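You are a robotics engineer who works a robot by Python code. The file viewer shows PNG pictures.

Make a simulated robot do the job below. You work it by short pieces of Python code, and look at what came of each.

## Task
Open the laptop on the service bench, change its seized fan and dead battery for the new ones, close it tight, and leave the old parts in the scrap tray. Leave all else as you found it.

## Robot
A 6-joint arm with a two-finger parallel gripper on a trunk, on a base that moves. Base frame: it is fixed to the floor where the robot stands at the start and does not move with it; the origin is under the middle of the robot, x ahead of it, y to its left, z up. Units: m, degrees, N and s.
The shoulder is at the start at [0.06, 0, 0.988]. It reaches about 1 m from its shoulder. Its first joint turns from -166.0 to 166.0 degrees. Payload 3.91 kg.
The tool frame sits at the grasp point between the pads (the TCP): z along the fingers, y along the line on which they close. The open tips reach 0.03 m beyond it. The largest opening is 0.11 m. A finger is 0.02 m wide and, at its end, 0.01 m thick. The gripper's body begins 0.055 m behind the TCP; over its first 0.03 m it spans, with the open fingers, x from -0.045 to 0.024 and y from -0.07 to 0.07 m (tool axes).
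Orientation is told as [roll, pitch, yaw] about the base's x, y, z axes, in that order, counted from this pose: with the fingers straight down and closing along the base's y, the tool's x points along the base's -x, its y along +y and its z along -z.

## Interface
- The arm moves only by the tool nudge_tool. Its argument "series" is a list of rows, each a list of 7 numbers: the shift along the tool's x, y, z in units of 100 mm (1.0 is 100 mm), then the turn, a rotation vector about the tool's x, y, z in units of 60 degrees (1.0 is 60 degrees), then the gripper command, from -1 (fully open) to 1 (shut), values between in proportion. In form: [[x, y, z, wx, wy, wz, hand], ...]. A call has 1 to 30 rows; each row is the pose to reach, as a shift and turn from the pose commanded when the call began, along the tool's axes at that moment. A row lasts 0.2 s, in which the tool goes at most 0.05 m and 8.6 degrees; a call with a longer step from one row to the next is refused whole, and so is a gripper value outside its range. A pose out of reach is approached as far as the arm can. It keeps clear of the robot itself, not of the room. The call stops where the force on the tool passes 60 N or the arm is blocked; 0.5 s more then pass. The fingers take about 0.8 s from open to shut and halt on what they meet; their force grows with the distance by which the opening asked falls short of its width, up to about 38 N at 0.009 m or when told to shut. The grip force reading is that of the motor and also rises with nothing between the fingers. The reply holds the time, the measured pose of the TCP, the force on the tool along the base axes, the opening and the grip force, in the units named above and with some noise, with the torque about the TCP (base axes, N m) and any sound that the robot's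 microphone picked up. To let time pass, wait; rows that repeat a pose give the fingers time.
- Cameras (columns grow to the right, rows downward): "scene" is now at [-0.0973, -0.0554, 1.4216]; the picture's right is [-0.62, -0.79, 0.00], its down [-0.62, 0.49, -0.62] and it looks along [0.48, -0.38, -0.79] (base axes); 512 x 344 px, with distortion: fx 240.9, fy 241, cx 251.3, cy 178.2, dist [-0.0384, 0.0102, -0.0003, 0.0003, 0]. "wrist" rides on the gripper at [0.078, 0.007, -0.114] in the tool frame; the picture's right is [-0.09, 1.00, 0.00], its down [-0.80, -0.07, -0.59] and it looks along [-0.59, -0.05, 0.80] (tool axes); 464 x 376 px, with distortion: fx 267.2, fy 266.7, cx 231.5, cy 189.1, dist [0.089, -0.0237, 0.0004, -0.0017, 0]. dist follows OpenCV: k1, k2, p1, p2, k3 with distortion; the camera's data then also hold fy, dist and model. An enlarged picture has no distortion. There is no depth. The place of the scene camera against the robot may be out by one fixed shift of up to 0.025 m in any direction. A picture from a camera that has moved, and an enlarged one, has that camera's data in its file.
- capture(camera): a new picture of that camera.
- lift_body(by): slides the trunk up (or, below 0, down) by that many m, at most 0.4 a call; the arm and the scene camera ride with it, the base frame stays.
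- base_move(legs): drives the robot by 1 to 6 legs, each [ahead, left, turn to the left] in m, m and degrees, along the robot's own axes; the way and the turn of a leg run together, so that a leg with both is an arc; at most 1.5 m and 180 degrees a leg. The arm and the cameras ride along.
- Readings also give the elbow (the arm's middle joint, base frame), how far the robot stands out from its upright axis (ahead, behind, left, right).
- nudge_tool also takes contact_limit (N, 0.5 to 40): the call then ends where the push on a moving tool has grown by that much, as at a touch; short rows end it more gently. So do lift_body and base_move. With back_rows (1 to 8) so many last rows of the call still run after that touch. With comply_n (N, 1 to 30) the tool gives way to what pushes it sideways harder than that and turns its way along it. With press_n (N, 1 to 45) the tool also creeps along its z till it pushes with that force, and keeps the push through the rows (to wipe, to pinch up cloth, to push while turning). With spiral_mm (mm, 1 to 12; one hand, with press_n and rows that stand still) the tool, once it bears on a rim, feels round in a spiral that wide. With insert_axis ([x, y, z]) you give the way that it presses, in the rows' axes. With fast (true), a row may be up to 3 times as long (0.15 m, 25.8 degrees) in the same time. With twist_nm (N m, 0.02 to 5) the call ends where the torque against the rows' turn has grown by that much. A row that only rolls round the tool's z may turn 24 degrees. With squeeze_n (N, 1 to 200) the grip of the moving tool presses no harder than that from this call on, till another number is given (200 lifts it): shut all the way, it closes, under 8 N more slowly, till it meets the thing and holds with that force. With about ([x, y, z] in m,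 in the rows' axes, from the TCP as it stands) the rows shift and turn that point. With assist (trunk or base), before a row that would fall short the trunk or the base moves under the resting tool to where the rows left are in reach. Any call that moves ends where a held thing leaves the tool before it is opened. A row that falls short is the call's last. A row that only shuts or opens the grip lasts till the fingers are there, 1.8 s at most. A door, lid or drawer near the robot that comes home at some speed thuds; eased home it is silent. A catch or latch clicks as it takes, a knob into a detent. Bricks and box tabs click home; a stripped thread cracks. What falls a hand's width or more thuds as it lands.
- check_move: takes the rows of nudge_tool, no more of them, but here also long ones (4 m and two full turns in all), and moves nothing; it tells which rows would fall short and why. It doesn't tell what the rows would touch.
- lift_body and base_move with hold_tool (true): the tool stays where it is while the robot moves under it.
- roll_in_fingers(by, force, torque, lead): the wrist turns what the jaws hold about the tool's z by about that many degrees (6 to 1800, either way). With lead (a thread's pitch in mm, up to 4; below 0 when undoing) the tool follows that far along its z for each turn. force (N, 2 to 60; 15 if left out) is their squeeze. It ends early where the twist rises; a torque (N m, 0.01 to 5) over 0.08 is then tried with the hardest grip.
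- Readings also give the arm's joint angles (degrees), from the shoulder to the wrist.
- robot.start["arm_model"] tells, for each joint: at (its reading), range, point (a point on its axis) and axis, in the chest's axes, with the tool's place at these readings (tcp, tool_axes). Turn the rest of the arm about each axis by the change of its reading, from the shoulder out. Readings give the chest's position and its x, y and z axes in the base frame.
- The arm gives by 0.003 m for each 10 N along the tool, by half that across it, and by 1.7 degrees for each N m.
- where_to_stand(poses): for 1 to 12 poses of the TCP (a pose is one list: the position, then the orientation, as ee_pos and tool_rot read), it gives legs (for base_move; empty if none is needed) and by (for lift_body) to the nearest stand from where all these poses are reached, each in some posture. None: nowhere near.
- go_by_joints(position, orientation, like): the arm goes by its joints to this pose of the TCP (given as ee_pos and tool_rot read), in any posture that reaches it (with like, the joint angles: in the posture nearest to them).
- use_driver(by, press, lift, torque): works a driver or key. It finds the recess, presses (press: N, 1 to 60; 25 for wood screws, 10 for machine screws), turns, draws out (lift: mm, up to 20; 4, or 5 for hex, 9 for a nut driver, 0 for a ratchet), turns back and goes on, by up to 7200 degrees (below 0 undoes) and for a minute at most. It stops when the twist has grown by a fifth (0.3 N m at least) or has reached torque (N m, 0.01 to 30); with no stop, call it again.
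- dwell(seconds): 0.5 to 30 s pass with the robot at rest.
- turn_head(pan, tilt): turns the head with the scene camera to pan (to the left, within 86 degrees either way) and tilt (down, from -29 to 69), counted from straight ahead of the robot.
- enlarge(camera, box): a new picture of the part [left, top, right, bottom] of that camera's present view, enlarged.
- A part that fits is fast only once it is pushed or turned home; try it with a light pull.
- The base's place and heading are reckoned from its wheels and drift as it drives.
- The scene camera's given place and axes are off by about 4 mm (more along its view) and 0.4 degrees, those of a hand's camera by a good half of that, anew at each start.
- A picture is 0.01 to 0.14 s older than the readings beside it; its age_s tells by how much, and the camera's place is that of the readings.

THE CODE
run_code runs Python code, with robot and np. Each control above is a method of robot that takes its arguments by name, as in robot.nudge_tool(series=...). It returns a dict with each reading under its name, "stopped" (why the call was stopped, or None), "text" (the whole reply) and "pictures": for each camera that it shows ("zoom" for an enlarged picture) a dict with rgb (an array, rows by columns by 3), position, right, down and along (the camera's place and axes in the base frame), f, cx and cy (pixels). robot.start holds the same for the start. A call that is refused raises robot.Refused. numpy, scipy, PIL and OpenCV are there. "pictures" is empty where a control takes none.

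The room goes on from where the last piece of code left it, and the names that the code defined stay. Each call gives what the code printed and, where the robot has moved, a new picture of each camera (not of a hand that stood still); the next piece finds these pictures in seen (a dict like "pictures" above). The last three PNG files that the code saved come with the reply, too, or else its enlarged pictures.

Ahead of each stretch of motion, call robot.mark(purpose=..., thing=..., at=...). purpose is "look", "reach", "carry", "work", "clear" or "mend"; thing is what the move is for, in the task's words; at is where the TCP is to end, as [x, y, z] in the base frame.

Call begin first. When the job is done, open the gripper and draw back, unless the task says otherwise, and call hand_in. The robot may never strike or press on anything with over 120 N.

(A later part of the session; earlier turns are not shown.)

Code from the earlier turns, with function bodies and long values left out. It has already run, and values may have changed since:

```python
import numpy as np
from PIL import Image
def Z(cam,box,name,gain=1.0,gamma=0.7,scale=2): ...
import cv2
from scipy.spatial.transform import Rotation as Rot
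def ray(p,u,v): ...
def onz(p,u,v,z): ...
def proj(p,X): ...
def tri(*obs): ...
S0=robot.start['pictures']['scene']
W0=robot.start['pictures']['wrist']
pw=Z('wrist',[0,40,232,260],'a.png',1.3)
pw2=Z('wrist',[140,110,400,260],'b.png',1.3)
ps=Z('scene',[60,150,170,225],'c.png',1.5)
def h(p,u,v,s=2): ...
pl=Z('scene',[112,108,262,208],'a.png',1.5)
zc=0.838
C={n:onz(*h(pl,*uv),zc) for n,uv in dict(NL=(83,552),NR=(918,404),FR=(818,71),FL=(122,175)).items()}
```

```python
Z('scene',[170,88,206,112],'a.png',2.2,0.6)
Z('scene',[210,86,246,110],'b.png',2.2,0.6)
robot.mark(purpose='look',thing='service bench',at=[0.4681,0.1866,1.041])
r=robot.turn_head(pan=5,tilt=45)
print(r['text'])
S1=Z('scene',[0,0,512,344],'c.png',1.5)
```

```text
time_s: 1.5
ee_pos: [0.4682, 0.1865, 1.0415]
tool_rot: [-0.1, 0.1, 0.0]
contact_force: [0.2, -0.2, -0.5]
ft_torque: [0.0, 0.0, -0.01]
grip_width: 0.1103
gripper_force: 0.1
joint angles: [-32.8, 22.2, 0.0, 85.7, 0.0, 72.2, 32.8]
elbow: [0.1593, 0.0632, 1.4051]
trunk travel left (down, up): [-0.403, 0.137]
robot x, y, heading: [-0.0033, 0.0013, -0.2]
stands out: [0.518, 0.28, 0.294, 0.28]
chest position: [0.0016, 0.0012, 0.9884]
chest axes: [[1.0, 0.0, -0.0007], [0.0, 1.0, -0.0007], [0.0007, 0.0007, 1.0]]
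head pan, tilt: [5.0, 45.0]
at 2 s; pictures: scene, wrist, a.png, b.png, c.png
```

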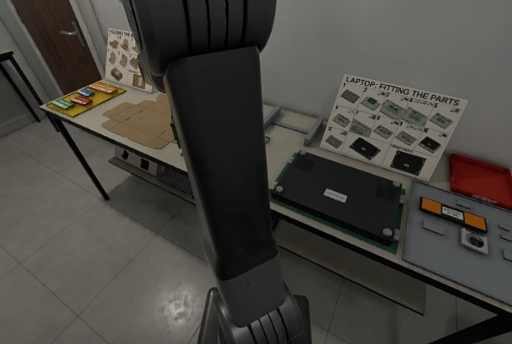

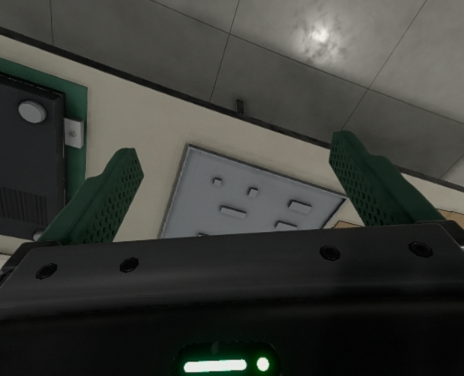

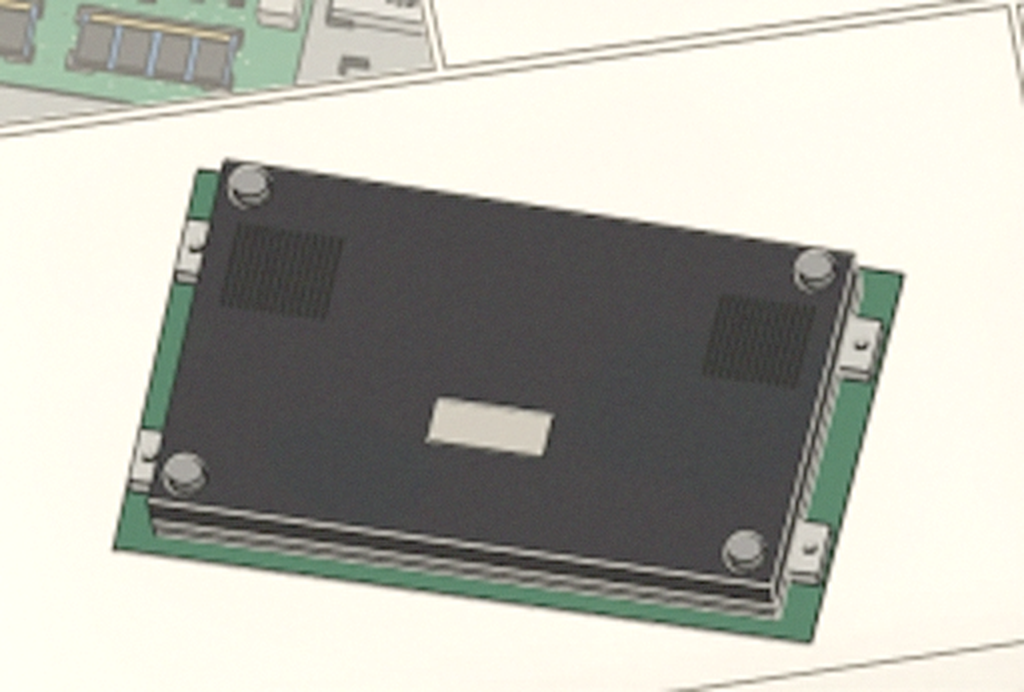

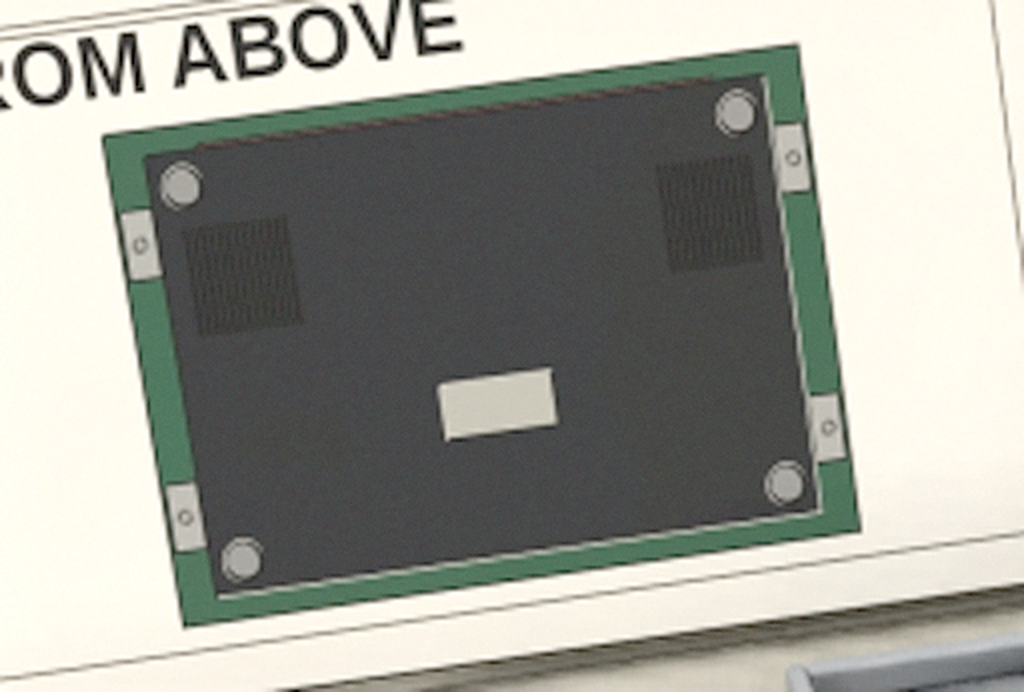

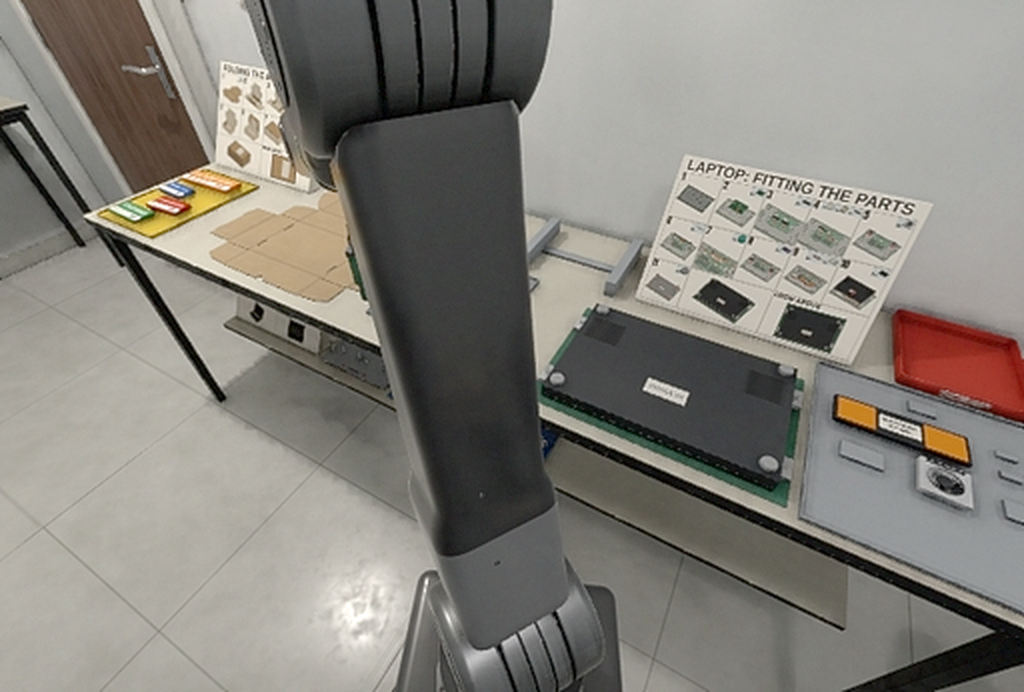

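```python
ctr=np.mean(list(C.values()),axis=0)
e=(C['FL']+C['FR']-C['NL']-C['NR']);e2=(C['NL']+C['FL']-C['NR']-C['FR'])
print(np.degrees(np.arctan2(e[1],e[0])),np.degrees(np.arctan2(e2[1],e2[0]))-90,ctr)
TH=np.radians(-24.6);O=np.array([ctr[0],ctr[1],0])
def toT(X):
    d=np.array(X)-O;c,s=np.cos(TH),np.sin(TH);return np.array([c*d[0]+s*d[1],-s*d[0]+c*d[1],d[2]])
def toB(T):
    c,s=np.cos(TH),np.sin(TH);return O+np.array([c*T[0]-s*T[1],s*T[0]+c*T[1],T[2]])
def topview(p,z,ur=(-0.25,0.55),vr=(-0.7,0.8),res=0.0015,gain=1.5,gamma=0.7):
    us=np.arange(ur[1],ur[0],-res);vs=np.arange(vr[1],vr[0],-res)
    VV,UU=np.meshgrid(vs,us)
    c,s=np.cos(TH),np.sin(TH)
    P=np.stack([O[0]+c*UU-s*VV,O[1]+s*UU+c*VV,np.full_like(UU,z)],-1)-p['position']
    zz=P@p['along'];x=P@p['right']/zz;y=P@p['down']/zz
    if p.get('dist') is not None and np.any(p.get('dist')):
        k1,k2,p1,p2,k3=p['dist']; r2=x*x+y*y; f=1+k1*r2+k2*r2*r2+k3*r2**3
        x,y=x*f+2*p1*x*y+p2*(r2+2*x*x), y*f+p1*(r2+2*y*y)+2*p2*x*y
    mx=(p['cx']+p['f']*x).astype('f4');my=(p['cy']+p.get('fy',p['f'])*y).astype('f4');mx[zz<=0]=-10
    im=cv2.remap(p['rgb'],mx,my,cv2.INTER_CUBIC)
    im=(np.clip(im/255*gain,0,1)**gamma*255).astype('uint8')
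    return im,us,vs
def grid(im,us,vs,step=0.1):
    im=im.copy()
    for u in np.arange(np.ceil(us.min()/step)*step,us.max(),step):
        j=int(round((us[0]-u)/(us[0]-us[1])));cv2.line(im,(0,j),(8,j),(255,255,0),1);cv2.putText(im,'%.3g'%round(u,4),(10,j+4),0,0.4,(255,255,0),1)
        for v in np.arange(np.ceil(vs.min()/step)*step,vs.max(),step):
            i=int(round((vs[0]-v)/(vs[0]-vs[1])));cv2.drawMarker(im,(i,j),(255,255,0),0,5,1)
    for v in np.arange(np.ceil(vs.min()/step)*step,vs.max(),step):
        i=int(round((vs[0]-v)/(vs[0]-vs[1])));cv2.putText(im,'%.3g'%round(v,4),(i-12,12),0,0.4,(255,255,0),1)
    return im
Image.fromarray(grid(*topview(S0,0.805))).save('a.png')
p1=Z('scene',[255,95,345,165],'b.png',1.5)
p2=Z('scene',[320,65,480,185],'c.png',1.5)
```

```text
-24.416587146721767 -24.68679568599157 [ 0.5051 -0.2354  0.838 ]
at 2 s; pictures: a.png, b.png, c.png
```

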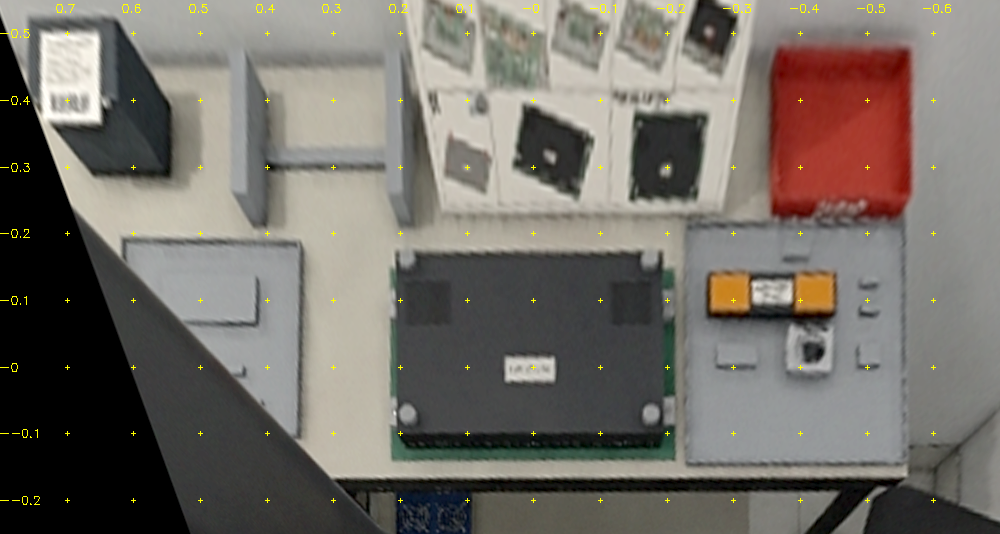

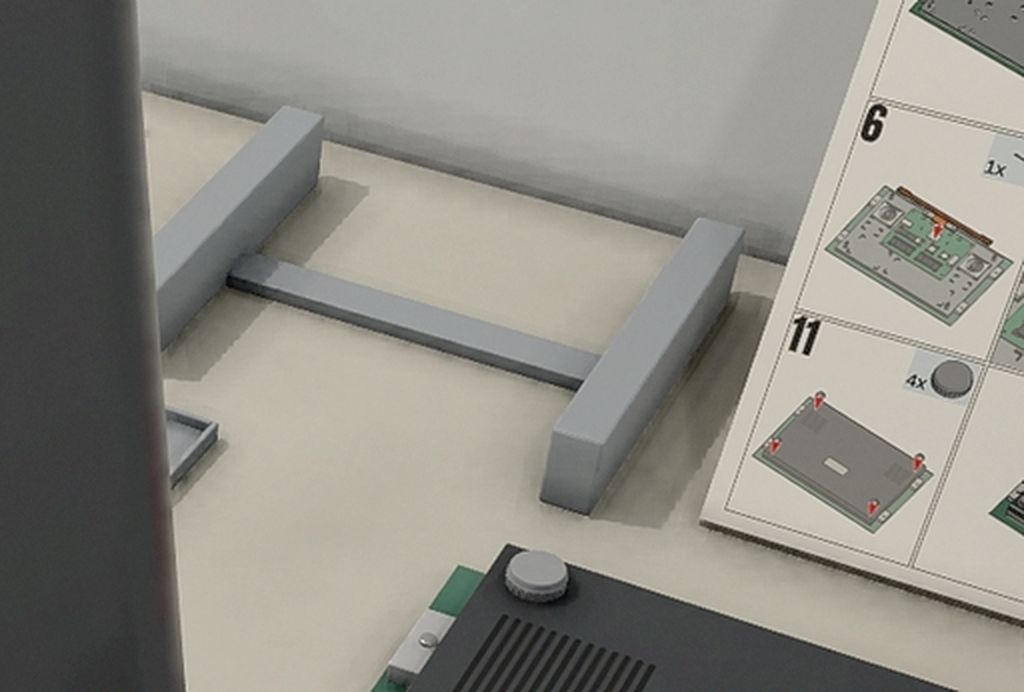

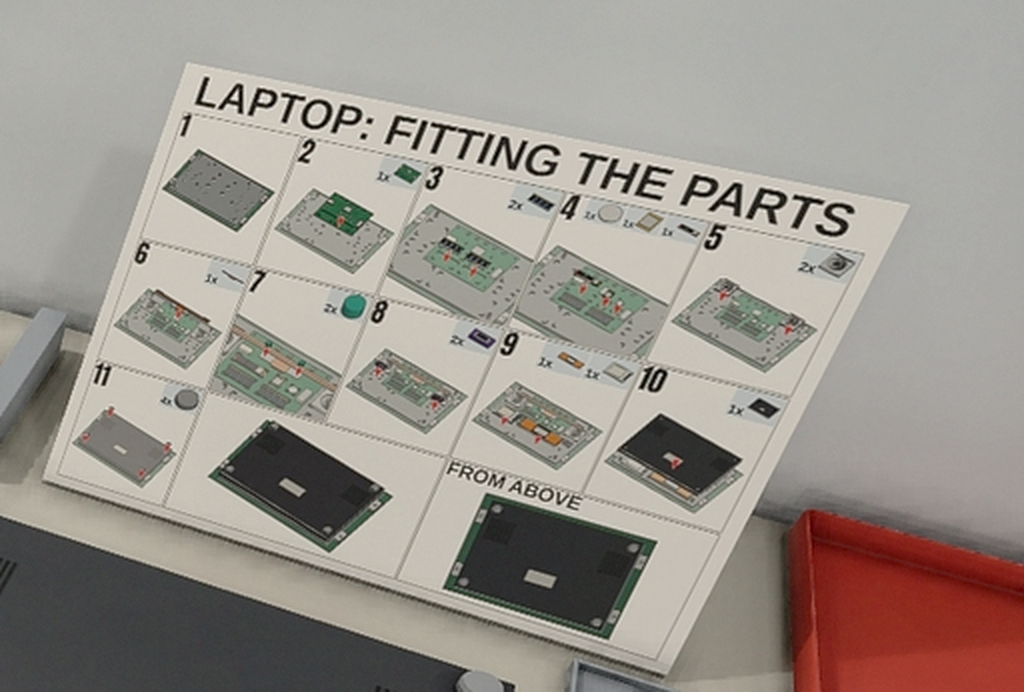

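```python
R0=np.diag([-1.,1,-1])
def Rm(rpy): return Rot.from_euler('xyz',rpy,degrees=True).as_matrix()@R0
def rpy(R): return Rot.from_matrix(R@R0.T).as_euler('xyz',degrees=True)
def Rz(a): return Rot.from_euler('z',a,degrees=True).as_matrix()
def RT(yaw=0,pitch=0,roll=0):  # orientation given in the table frame
    return Rz(np.degrees(TH))@Rm([roll,pitch,yaw])
ST=dict(p=np.array([0.4681,0.1866,1.041]),R=Rm([0,0,0]),g=-1.0,last=r)
def gw(w): return float(np.clip(1-2*w/0.11,-1,1))
def show(r,extra=''):
    F=np.array(r['contact_force']);Ft=Rz(-np.degrees(TH))@F;Mt=Rz(-np.degrees(TH))@np.array(r['ft_torque'])
    Rt=rpy(Rz(-np.degrees(TH))@Rm(r['tool_rot']))
    print('t',r['time_s'],'T',toT(r['ee_pos']),'rot',Rt.round(1),'F',Ft.round(1),'M',Mt.round(2),'w',r['grip_width'],'gf',r['gripper_force'],'stop',r['stopped'],extra)
    known=('time_s','ee_pos','tool_rot','contact_force','ft_torque','grip_width','gripper_force','joint angles','elbow','trunk travel','robot x','stands out','chest ','head pan')
    for l in r['text'].split('\n'):
        if l.strip() and not l.startswith(known): print('   >',l)
def sync(r):
    ST['p']=np.array(r['ee_pos'],float);ST['R']=Rm(r['tool_rot']);ST['last']=r
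def rows_of(poses):
    out=[]
    for p,R,g in poses:
        d=ST['R'].T@(np.array(p)-ST['p'])/0.1
        w=np.degrees(Rot.from_matrix(ST['R'].T@R).as_rotvec())/60
        out.append([*map(float,d),*map(float,w),float(g)])
    return out
def run(poses,quiet=False,**kw):
    r=robot.nudge_tool(series=rows_of(poses),**kw)
    ST['last']=r;ST['g']=poses[-1][2]
    if r['stopped'] or any(k in kw for k in ('press_n','comply_n')): sync(r)
    else: ST['p']=np.array(poses[-1][0],float);ST['R']=poses[-1][1]
    if not quiet: show(r)
    return r
def path(wps,v=0.04,w=7.5,g=None,blend=0.04,gspan=(0,1),ease=True):
    # wps: list of (pos_base,R or None); smooth rounded path with eased speed
    P=[ST['p']];Rs=[ST['R']]
    for p,R in wps: P.append(np.array(p,float));Rs.append(Rs[-1] if R is None else R)
    L=[max(np.linalg.norm(P[i+1]-P[i])/v,np.degrees(Rot.from_matrix(Rs[i].T@Rs[i+1]).magnitude())/w,1e-6) for i in range(len(P)-1)]
    cum=np.r_[0,np.cumsum(L)];tot=cum[-1]
    def at(s):
        s=min(max(s,0),tot);i=min(np.searchsorted(cum,s,side='right')-1,len(L)-1);a=(s-cum[i])/L[i]
        return P[i]+a*(P[i+1]-P[i]),Rs[i]@Rot.from_rotvec(a*Rot.from_matrix(Rs[i].T@Rs[i+1]).as_rotvec()).as_matrix()
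    if ease:
        n=max(int(np.ceil(tot+1.5)),2);wt=np.ones(n)
        if n>=5: wt[0]=wt[-1]=0.4;wt[1]=wt[-2]=0.85
        elif n>=3: wt[0]=wt[-1]=0.6
    else: n=max(int(np.ceil(tot)),1);wt=np.ones(n)
    ss=np.cumsum(wt)/wt.sum()*tot;out=[];g0=ST['g'];g1=g0 if g is None else g
    for k,s in enumerate(ss):
        p,R=at(s);b=min(blend/v,s,tot-s)
        if b>1e-6 and len(L)>1: p=np.mean([at(s+x)[0] for x in np.linspace(-b,b,9)],axis=0)
        a=np.clip(((k+1)/n-gspan[0])/(gspan[1]-gspan[0]),0,1)
        out.append((p,R,g0+(g1-g0)*a))
    return out
def go(wps,v=0.04,w=7.5,g=None,blend=0.03,gspan=(0,1),ease=True,hold=0,**kw):
    ps=path(wps,v,w,g,blend,gspan,ease);ps+= [ps[-1]]*hold
    while ps:
        r=run(ps[:30],**kw);ps=ps[30:]
        if r['stopped']: break
    return r
def mark(purpose,thing,T): robot.mark(purpose=purpose,thing=thing,at=[float(x) for x in toB(T)])
def cap(cam='wrist'): return robot.capture(camera=cam)['pictures'][cam]
def save(p,name,gain=1.3,gamma=0.7,scale=2):
    a=np.clip(p['rgb']/255*gain,0,1)**gamma;im=Image.fromarray((a*255).astype('uint8'));im.resize((im.width*scale,im.height*scale),Image.LANCZOS).save(name)
for n,uv in dict(NL=(125,500),NR=(870,368),FR=(790,88),FL=(153,184)).items(): print(n,toT(onz(*h(pl,*uv),0.847)))
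mark('reach','near left cover screw',[-0.11,0.16,0.98])
r=go([(toB([-0.11,0.16,0.98]),RT())],g=gw(0.06))
r=robot.turn_head(pan=-30,tilt=48)
W1=cap();save(W1,'a.png')
```

```text
NL [-0.1096  0.1686  0.847 ]
NR [-0.1093 -0.1706  0.847 ]
FR [ 0.1058 -0.1697  0.847 ]
FL [0.1054 0.1694 0.847 ]
t 4.2 T [-0.1103  0.1591  0.9819] rot [-0.2  0.1  0.1] F [-1.4 -0.4  0.4] M [-0.01 -0.02  0.02] w 0.06 gf 0.1 stop None 
   > joints allow a turn about the tool's z of: [140.0, -200.0]
at 6 s; pictures: scene, wrist, a.png
```

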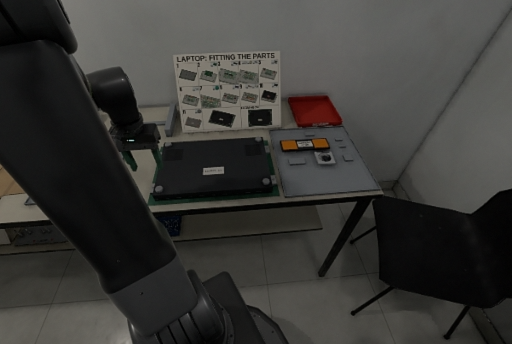

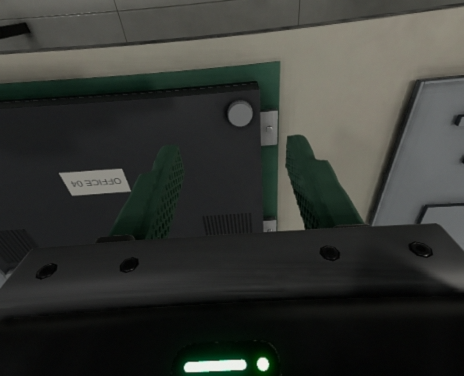

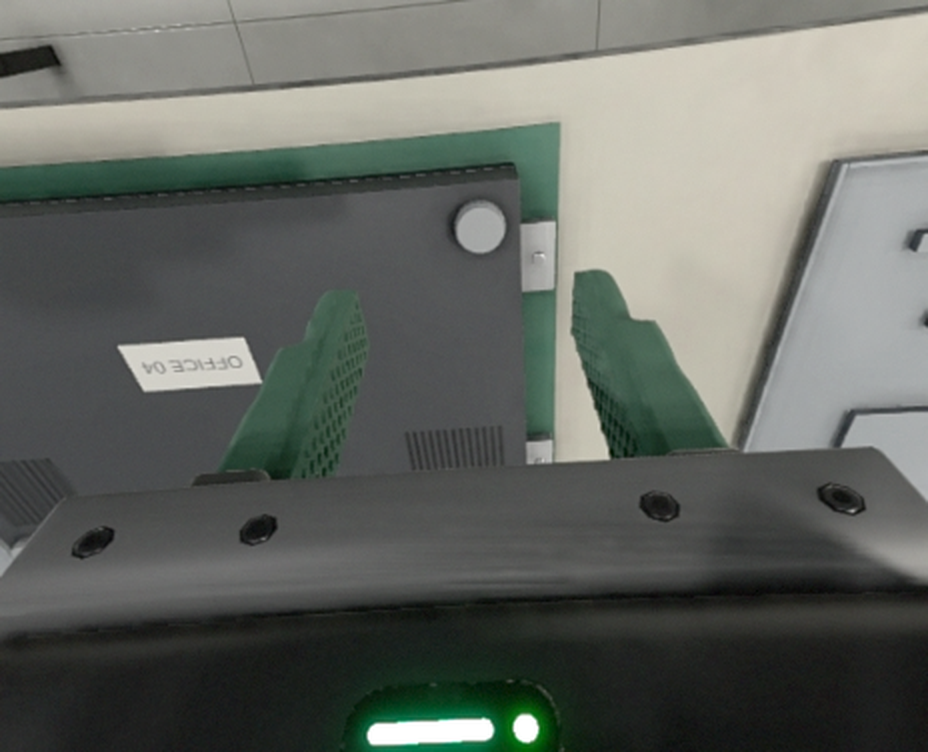

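```python
z1=Z('wrist',[200,50,316,160],'a.png',1.5)
z1s=Z('scene',[90,100,180,175],'b.png',1.8)
z1b=Z('wrist',[130,110,350,250],'c.png',1.5)
```

```text
at 6 s; pictures: a.png, b.png, c.png
```

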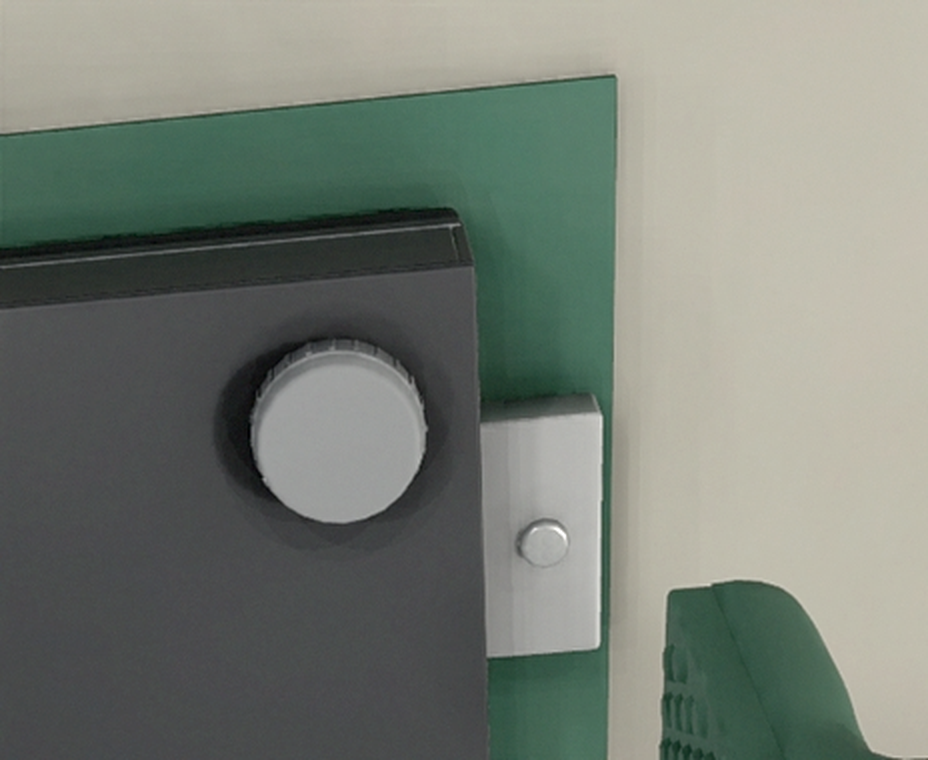

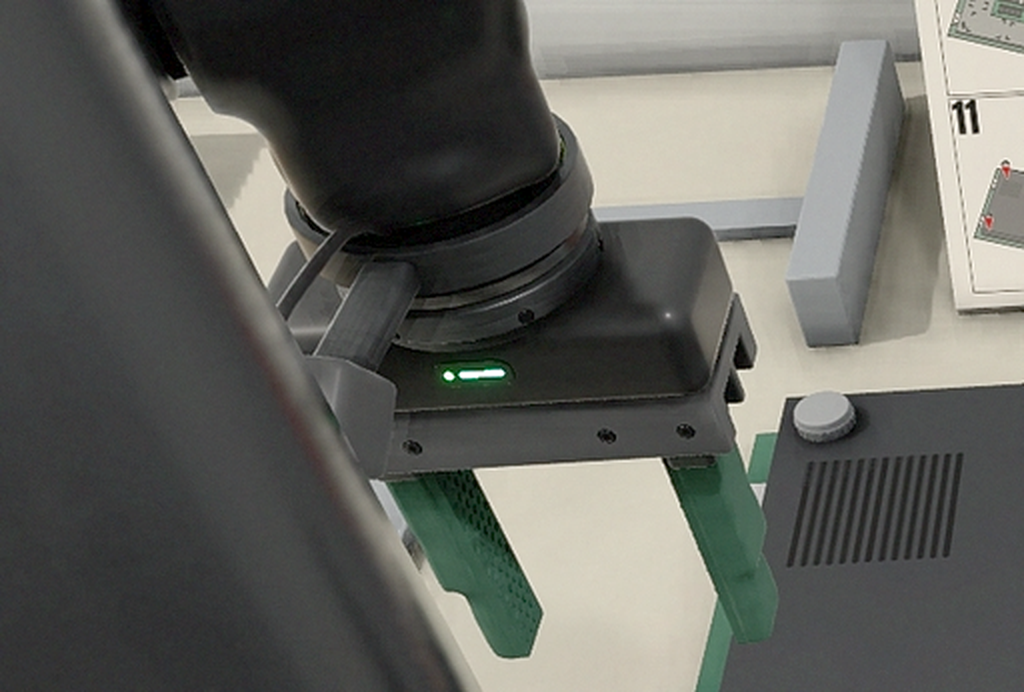

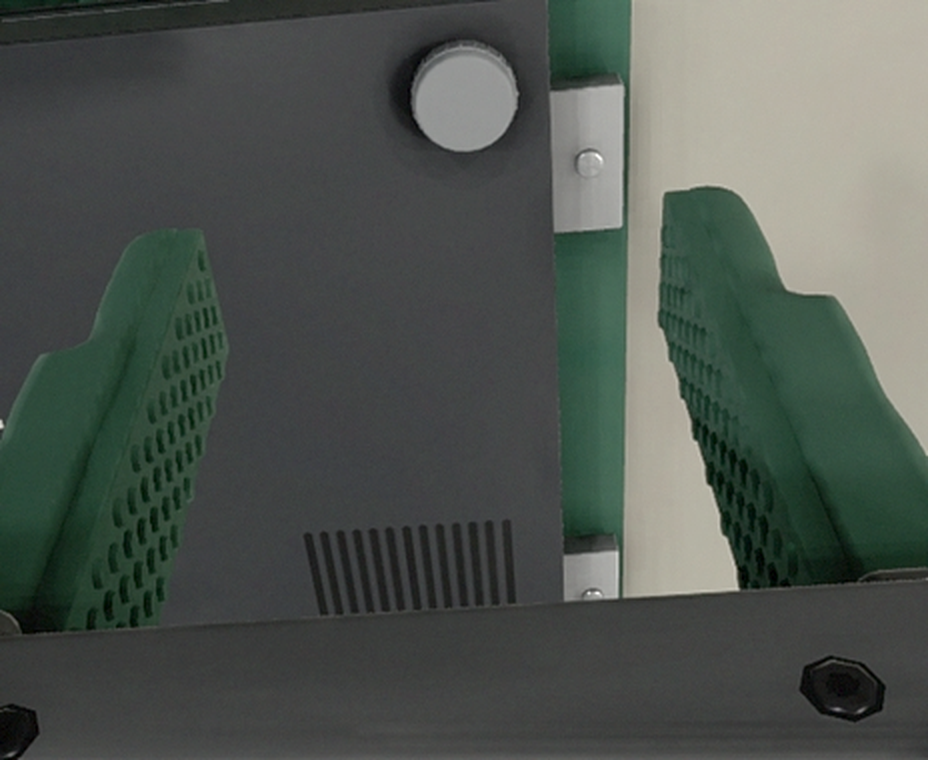

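```python
for n,a,b in [('screw',(111,255),(339,440)),('mat',(293,166),(616,77)),('clamp',(243,324),(545,546)),('cover',(183,211),(472,267)),('chassis',(212,194),(458,225)),('clampcorner',(268,372),(600,649))]:
    X,e=tri(h(pw,*a),h(z1,*b));print(n,toT(X),e)
# finger tips in tool frame
rr=ST['last'];Rt=Rm(rr['tool_rot']);pt=np.array(rr['ee_pos'])
def totool(p,u,v,axis,val,rr=None):
    rr=rr or ST['last'];Rt=Rm(rr['tool_rot']);pt=np.array(rr['ee_pos'])
    o,d=ray(p,u,v);o=Rt.T@(o-pt);d=Rt.T@d;return o+d*(val-o[axis])/d[axis]
for uv in [(201,230),(228,352),(665,193),(660,322)]:
    print(totool(*h(z1b,*uv),2,0.03),totool(*h(z1b,*uv),1,0.03*np.sign(uv[0]-440)))
print(np.linalg.norm(onz(*h(z1,252,432),0.843)-onz(*h(z1,426,428),0.843)))
```

```text
screw [-0.0919  0.1646  0.8436] [0.0006, 0.0006]
mat [-0.1267  0.2073  0.8051] [0.0007, 0.0007]
clamp [-0.0616  0.1956  0.8162] [0.001, 0.001]
cover [-0.1113  0.184   0.8349] [0.001, 0.001]
chassis [-0.1108  0.1837  0.8144] [0.0006, 0.0006]
clampcorner [-0.042   0.2048  0.8147] [0.0009, 0.0009]
[ 0.0073 -0.0316  0.03  ] [ 0.0103 -0.03    0.024 ]
[-0.0131 -0.0318  0.03  ] [-0.0089 -0.03    0.0233]
[0.0071 0.0328 0.03  ] [0.0147 0.03   0.0146]
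[-0.0136  0.0327  0.03  ] [-0.004   0.03    0.0148]
0.023959195210113353
at 6 s; pictures: none, as the robot has not moved
```

```python
mark('reach','near left cover screw',[-0.092,0.1646,0.863])
r=go([(toB([-0.092,0.1646,0.895]),RT())],g=gw(0.036),v=0.03,hold=1)
z2=Z('wrist',[170,80,300,200],'a.png',1.5)
```

```text
t 7.0 T [-0.0921  0.1627  0.8968] rot [0.1 0.3 0.2] F [0.  0.2 0.7] M [0.   0.01 0.02] w 0.036 gf 0.0 stop None 
   > joints allow a turn about the tool's z of: [140.0, -200.0]
at 7 s; pictures: scene, wrist, a.png
```

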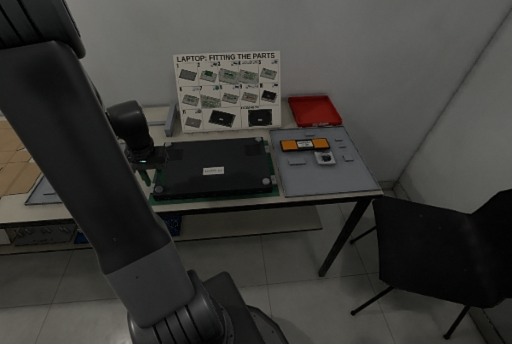

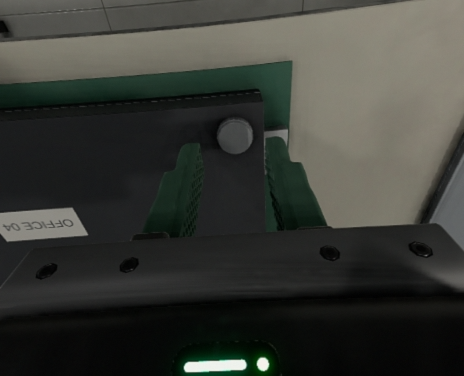

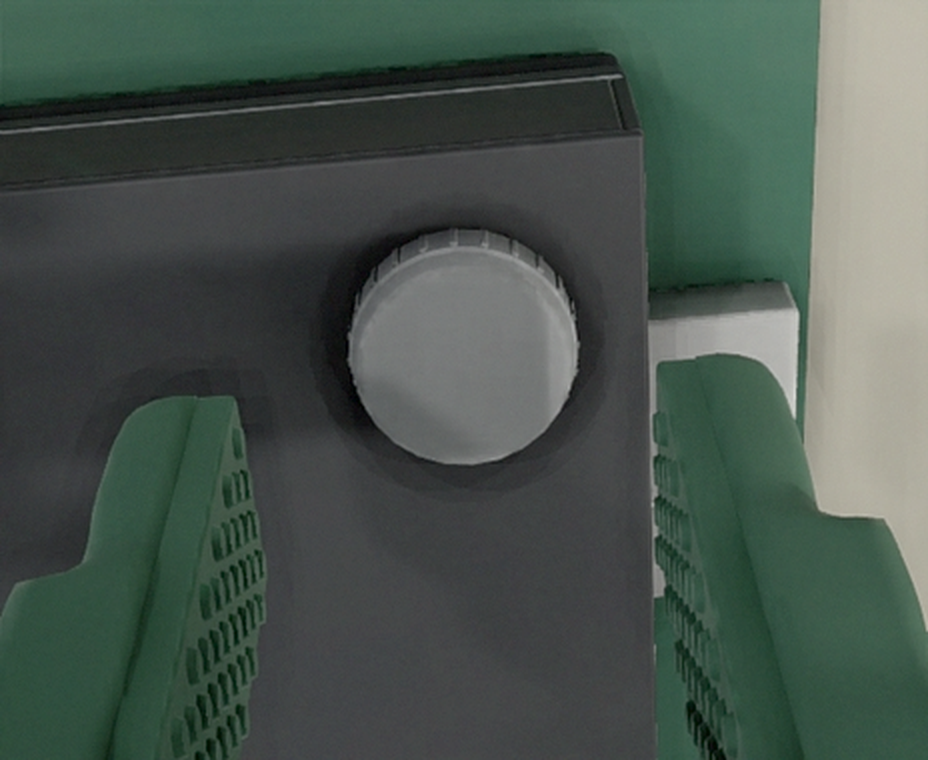

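```python
for n,a,b,c in [('screw',(111,255),(339,440),(464,360)),('cover',(183,211),(472,267),(641,134)),('chassis',(212,194),(458,225),(620,76))]:
    X,e=tri(h(pw,*a),h(z1,*b),h(z2,*c));print(n,toT(X),e, toT(tri(h(z1,*b),h(z2,*c))[0]), toT(onz(*h(z2,*c),X[2])))
for zt in (0.022,0.026,0.03):
  print(zt,[totool(*h(z2,*uv),2,zt) for uv in [(235,397),(266,590),(657,363),(655,550)]])
print(cap()['position'],z2['position'])
```

```text
screw [-0.0921  0.1652  0.8446] [0.0009, 0.0006, 0.0007] [-0.0899  0.1653  0.8404] [-0.0917  0.1658  0.8446]
cover [-0.1114  0.1846  0.836 ] [0.0014, 0.0008, 0.0009] [-0.1132  0.1842  0.8437] [-0.1108  0.1853  0.836 ]
chassis [-0.111   0.1842  0.8154] [0.0009, 0.0005, 0.0008] [-0.116   0.1831  0.8342] [-0.1105  0.1849  0.8154]
0.022 [array([ 0.012 , -0.0159,  0.022 ]), array([-0.0078, -0.0162,  0.022 ]), array([0.012 , 0.0203, 0.022 ]), array([-0.0067,  0.0198,  0.022 ])]
0.026 [array([ 0.01  , -0.0166,  0.026 ]), array([-0.0104, -0.017 ,  0.026 ]), array([0.01  , 0.0206, 0.026 ]), array([-0.0092,  0.0202,  0.026 ])]
0.03 [array([ 0.0081, -0.0174,  0.03  ]), array([-0.013 , -0.0177,  0.03  ]), array([0.0081, 0.021 , 0.03  ]), array([-0.0117,  0.0205,  0.03  ])]
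[ 0.4223 -0.0102  1.0084] [ 0.4223 -0.0102  1.0084]
at 7 s; pictures: none, as the robot has not moved
```

```python
def camR(p): return np.stack([p['right'],p['down'],p['along']],1)
for p,rr in ((W0,robot.start),(z2,ST['last'])):
    Rt=Rm(rr['tool_rot']);print(Rt.T@(p['position']-np.array(rr['ee_pos'])));print(Rt.T@camR(p))
Rt=Rm(robot.start['tool_rot']);CP=Rt.T@(W0['position']-np.array(robot.start['ee_pos']));CR=Rt.T@camR(W0)
u_,_,vt=np.linalg.svd(CR);CR=u_@vt
def toolpose(p):
    R=camR(p)@CR.T;return p['position']-R@CP,R
def totool(p,u,v,axis,val):
    pt,Rt=toolpose(p);o,d=ray(p,u,v);o=Rt.T@(o-pt);d=Rt.T@d;return o+d*(val-o[axis])/d[axis]
for zt in (0.02,0.025,0.03):
    print(zt)
    print([totool(*h(z2,*uv),2,zt)[:2] for uv in [(235,397),(266,590),(657,363),(655,550)]])
    print([totool(*h(z1b,*uv),2,zt)[:2] for uv in [(201,230),(228,352),(665,193),(660,322)]])
    print([totool(*h(pw,*uv),2,zt)[:2] for uv in [(447,370),(480,466)]],[totool(*h(pw2,*uv),2,zt)[:2] for uv in [(694,190),(680,295)]])
print(toT(toolpose(z1b)[0]),toT(toolpose(z2)[0]))
```

```text
[ 0.0779  0.0063 -0.1129]
[[-0.0871 -0.8012 -0.592 ]
 [ 0.9962 -0.0696 -0.0524]
 [ 0.0008 -0.5943  0.8042]]
[ 0.0774  0.0081 -0.1112]
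[[-0.0895 -0.8003 -0.5929]
 [ 0.996  -0.0708 -0.0549]
 [ 0.002  -0.5954  0.8034]]
0.02
[array([ 0.0128, -0.0173]), array([-0.007 , -0.0176]), array([0.0129, 0.0188]), array([-0.0057,  0.0184])]
[array([ 0.0128, -0.0289]), array([-0.006, -0.029]), array([0.0128, 0.0304]), array([-0.0063,  0.0304])]
[array([ 0.0127, -0.0532]), array([-0.0056, -0.0531])] [array([0.0128, 0.0541]), array([-0.0051,  0.0543])]
0.025
[array([ 0.0104, -0.0182]), array([-0.0101, -0.0185]), array([0.0104, 0.0193]), array([-0.0089,  0.0188])]
[array([ 0.0103, -0.0302]), array([-0.0092, -0.0304]), array([0.0104, 0.0314]), array([-0.0095,  0.0314])]
[array([ 0.0103, -0.0554]), array([-0.0087, -0.0553])] [array([0.0103, 0.0559]), array([-0.0082,  0.0561])]
0.03
[array([ 0.0079, -0.0191]), array([-0.0133, -0.0194]), array([0.008 , 0.0197]), array([-0.012 ,  0.0193])]
[array([ 0.0079, -0.0316]), array([-0.0123, -0.0317]), array([0.0079, 0.0323]), array([-0.0126,  0.0323])]
[array([ 0.0078, -0.0577]), array([-0.0119, -0.0575])] [array([0.0079, 0.0577]), array([-0.0114,  0.0579])]
[-0.1103  0.1594  0.9832] [-0.0915  0.1641  0.8952]
at 7 s; pictures: none, as the robot has not moved
```

```python
rs=[robot.capture(camera='wrist') for i in range(8)]
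print(rs[0].keys())
print([ (toT(x['pictures']['wrist']['position'])) for x in rs[:4]])
if 'ee_pos' in rs[0]:
    print(np.array([Rm(x['tool_rot']).T@(x['pictures']['wrist']['position']-np.array(x['ee_pos'])) for x in rs]))
r=go([(toB([-0.0918,0.165,0.868]),RT())],v=0.015)
r=go([(toB([-0.0918,0.165,0.855]),RT())],v=0.002,ease=False,contact_limit=3)
```

```text
dict_keys(['stopped', 'text', 'taken', 'pictures'])
[array([-0.169 ,  0.1703,  1.0084]), array([-0.169 ,  0.1703,  1.0084]), array([-0.169 ,  0.1703,  1.0084]), array([-0.169 ,  0.1703,  1.0084])]
t 8.2 T [-0.0908  0.1643  0.8682] rot [0.1 0.3 0.2] F [-0.2 -0.3 -0.7] M [-0.   -0.01 -0.02] w 0.036 gf 0.0 stop None 
   > joints allow a turn about the tool's z of: [140.0, -200.0]
t 9.6 T [-0.0909  0.1633  0.8625] rot [0.1 0.3 0.2] F [0.4 0.1 0.5] M [ 0.   -0.03 -0.01] w 0.036 gf 0.0 stop stopped in row 5: the force on the tool changed by as much as was asked; the commanded pose now lies on the row's line, as far along as the tool got 
   > joints allow a turn about the tool's z of: [140.0, -200.0]
   > stopped in row 5: the force on the tool changed by as much as was asked; the commanded pose now lies on the row's line, as far along as the tool got
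at 10 s; pictures: scene, wrist
```

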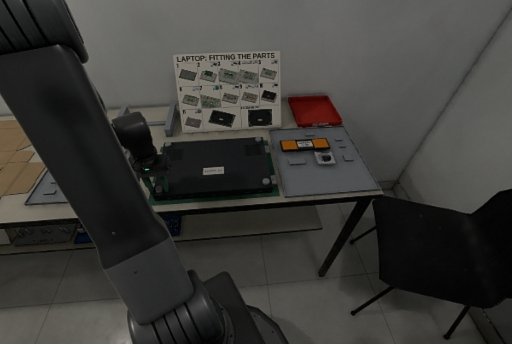

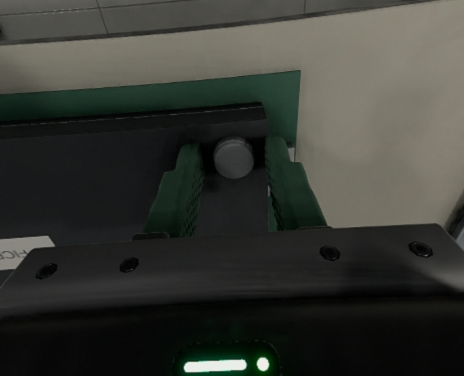

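```python
ST['p']=toB([-0.0918,0.165,0.8622]);ST['R']=RT()
def run(poses,quiet=False,**kw):
    p0,R0_=ST['p'].copy(),ST['R'].copy()
    r=robot.nudge_tool(series=rows_of(poses),**kw)
    ST['last']=r;ST['g']=poses[-1][2]
    if any(k in kw for k in ('press_n','comply_n')): sync(r)
    elif r['stopped']:
        import re
        m=re.search(r'row (\d+)',r['stopped'])
        if m and "row's line" in r['stopped'] and 'back_rows' not in kw:
            k=int(m.group(1))-1
            P=[p0]+[np.array(x[0]) for x in poses];Rs=[R0_]+[x[1] for x in poses]
            a,b=P[k],P[k+1];d=b-a;x=np.array(r['ee_pos'])
            if d@d>1e-10:
                t=(x-a)@d/(d@d);ST['p']=a+t*d;t=np.clip(t,0,1)
                ST['R']=Rs[k]@Rot.from_rotvec(t*Rot.from_matrix(Rs[k].T@Rs[k+1]).as_rotvec()).as_matrix()
            else: ST['p']=a;ST['R']=Rm(r['tool_rot'])
        else: sync(r)
    else: ST['p']=np.array(poses[-1][0],float);ST['R']=poses[-1][1]
    if not quiet: show(r)
    return r
z3=Z('wrist',[180,110,290,200],'a.png',1.8)
print(toT(toolpose(z3)[0]))
```

```text
[-0.0902  0.1644  0.863 ]
at 10 s; pictures: a.png
```

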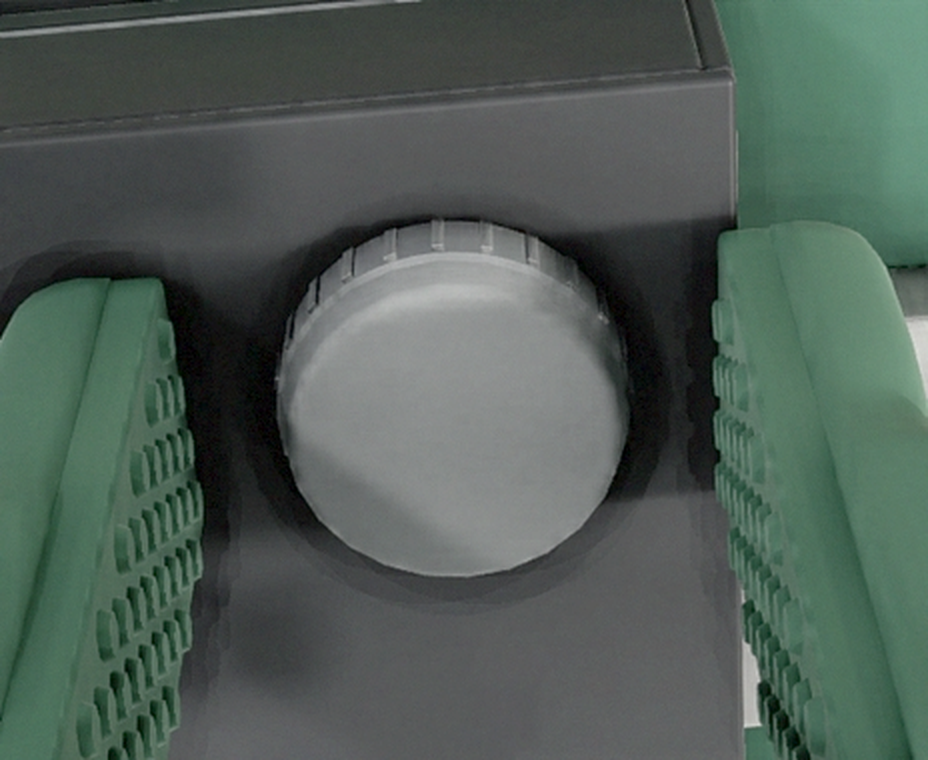

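```python
print(totool(*h(z3,457,428),2,0.0165))
mark('work','near left cover screw',[-0.092,0.165,0.863])
r=go([(toB([-0.0922,0.1652,0.8632]),RT())],v=0.005,ease=False,g=gw(0.032))
r=robot.roll_in_fingers(by=-360,force=25,torque=0.6,lead=-1.0);show(r);ST['last']=r
z4=Z('wrist',[180,110,290,200],'a.png',1.8)
z4s=Z('scene',[130,165,190,205],'b.png',1.8)
```

```text
[0.0021 0.0011 0.0165]
t 10.4 T [-0.0913  0.1652  0.8649] rot [-0.1 -0.2 -0. ] F [-0.4 -0.3 -0.3] M [0.01 0.02 0.01] w 0.0321 gf 0.1 stop None 
   > joints allow a turn about the tool's z of: [140.0, -200.0]
t 33.0 T [-0.09    0.1649  0.8648] rot [   0.3    0.2 -179.9] F [-0.2  0.1  0.1] M [-0.01  0.02  0.02] w 0.036 gf 0.0 stop None 
   > mean force: [0.04, -0.45, -0.53]
   > fingers rolled: -360.0
   > strokes: 3
at 33 s; pictures: scene, wrist, a.png, b.png
```

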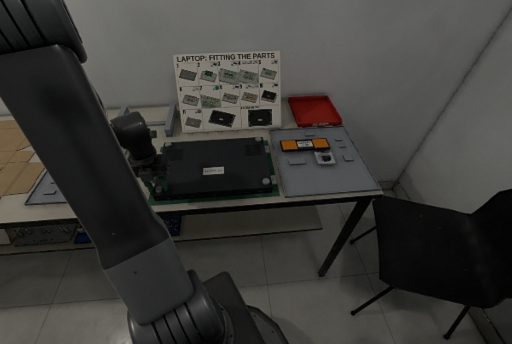

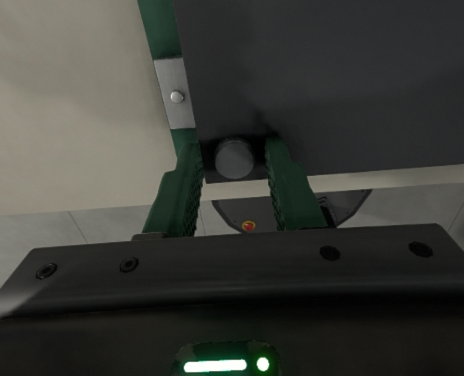

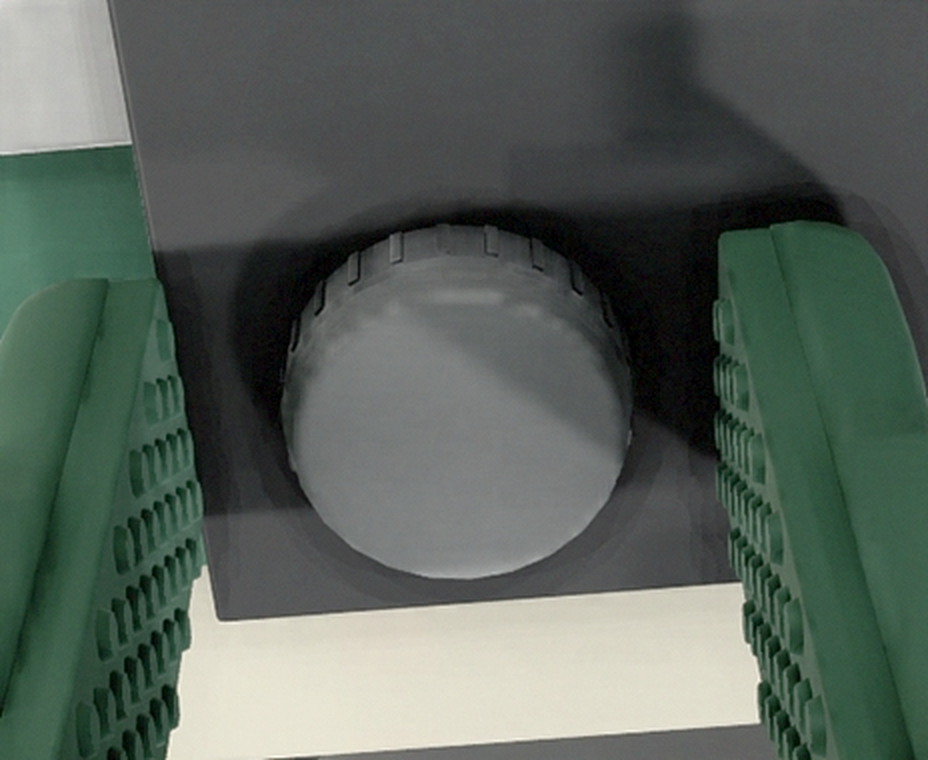

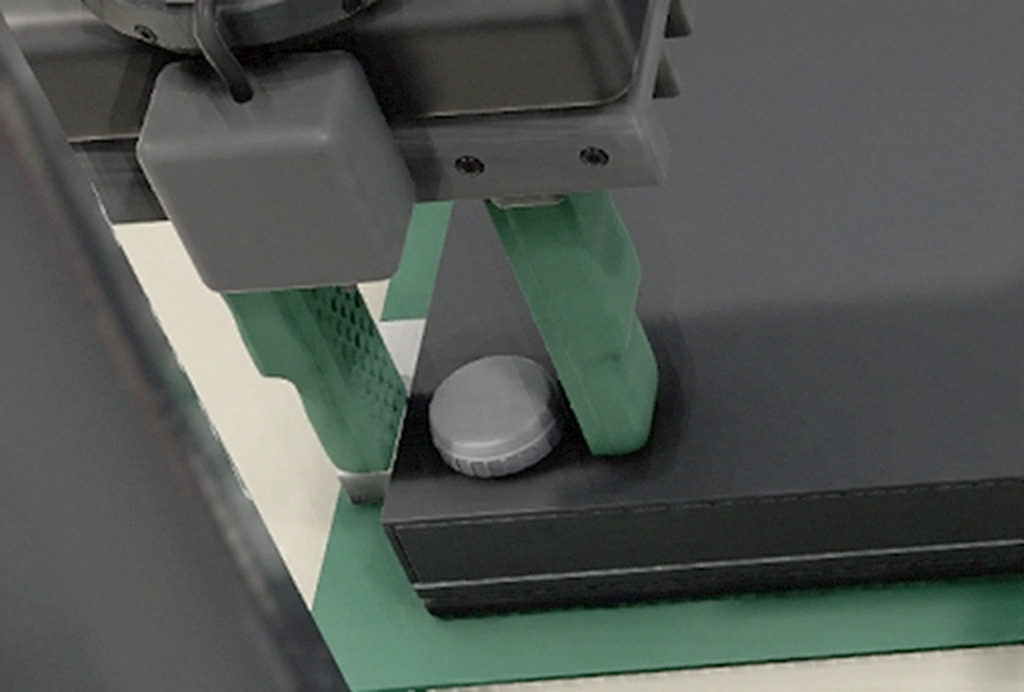

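```python
r=robot.roll_in_fingers(by=-1440,force=25,torque=0.6,lead=-1.0);show(r);ST['last']=r
z5=Z('wrist',[180,110,290,200],'a.png',1.8)
z5s=Z('scene',[130,165,190,205],'b.png',1.8)
```

```text
t 100.7 T [-0.0905  0.1655  0.866 ] rot [  -0.3    0.2 -179.3] F [ 0.3 -0.1  0.3] M [-0.   -0.02  0.01] w 0.036 gf 0.1 stop None 
   > mean force: [-0.13, -0.25, -0.46]
   > fingers rolled: -900.0
   > strokes: 6
at 101 s; pictures: scene, wrist, a.png, b.png
```

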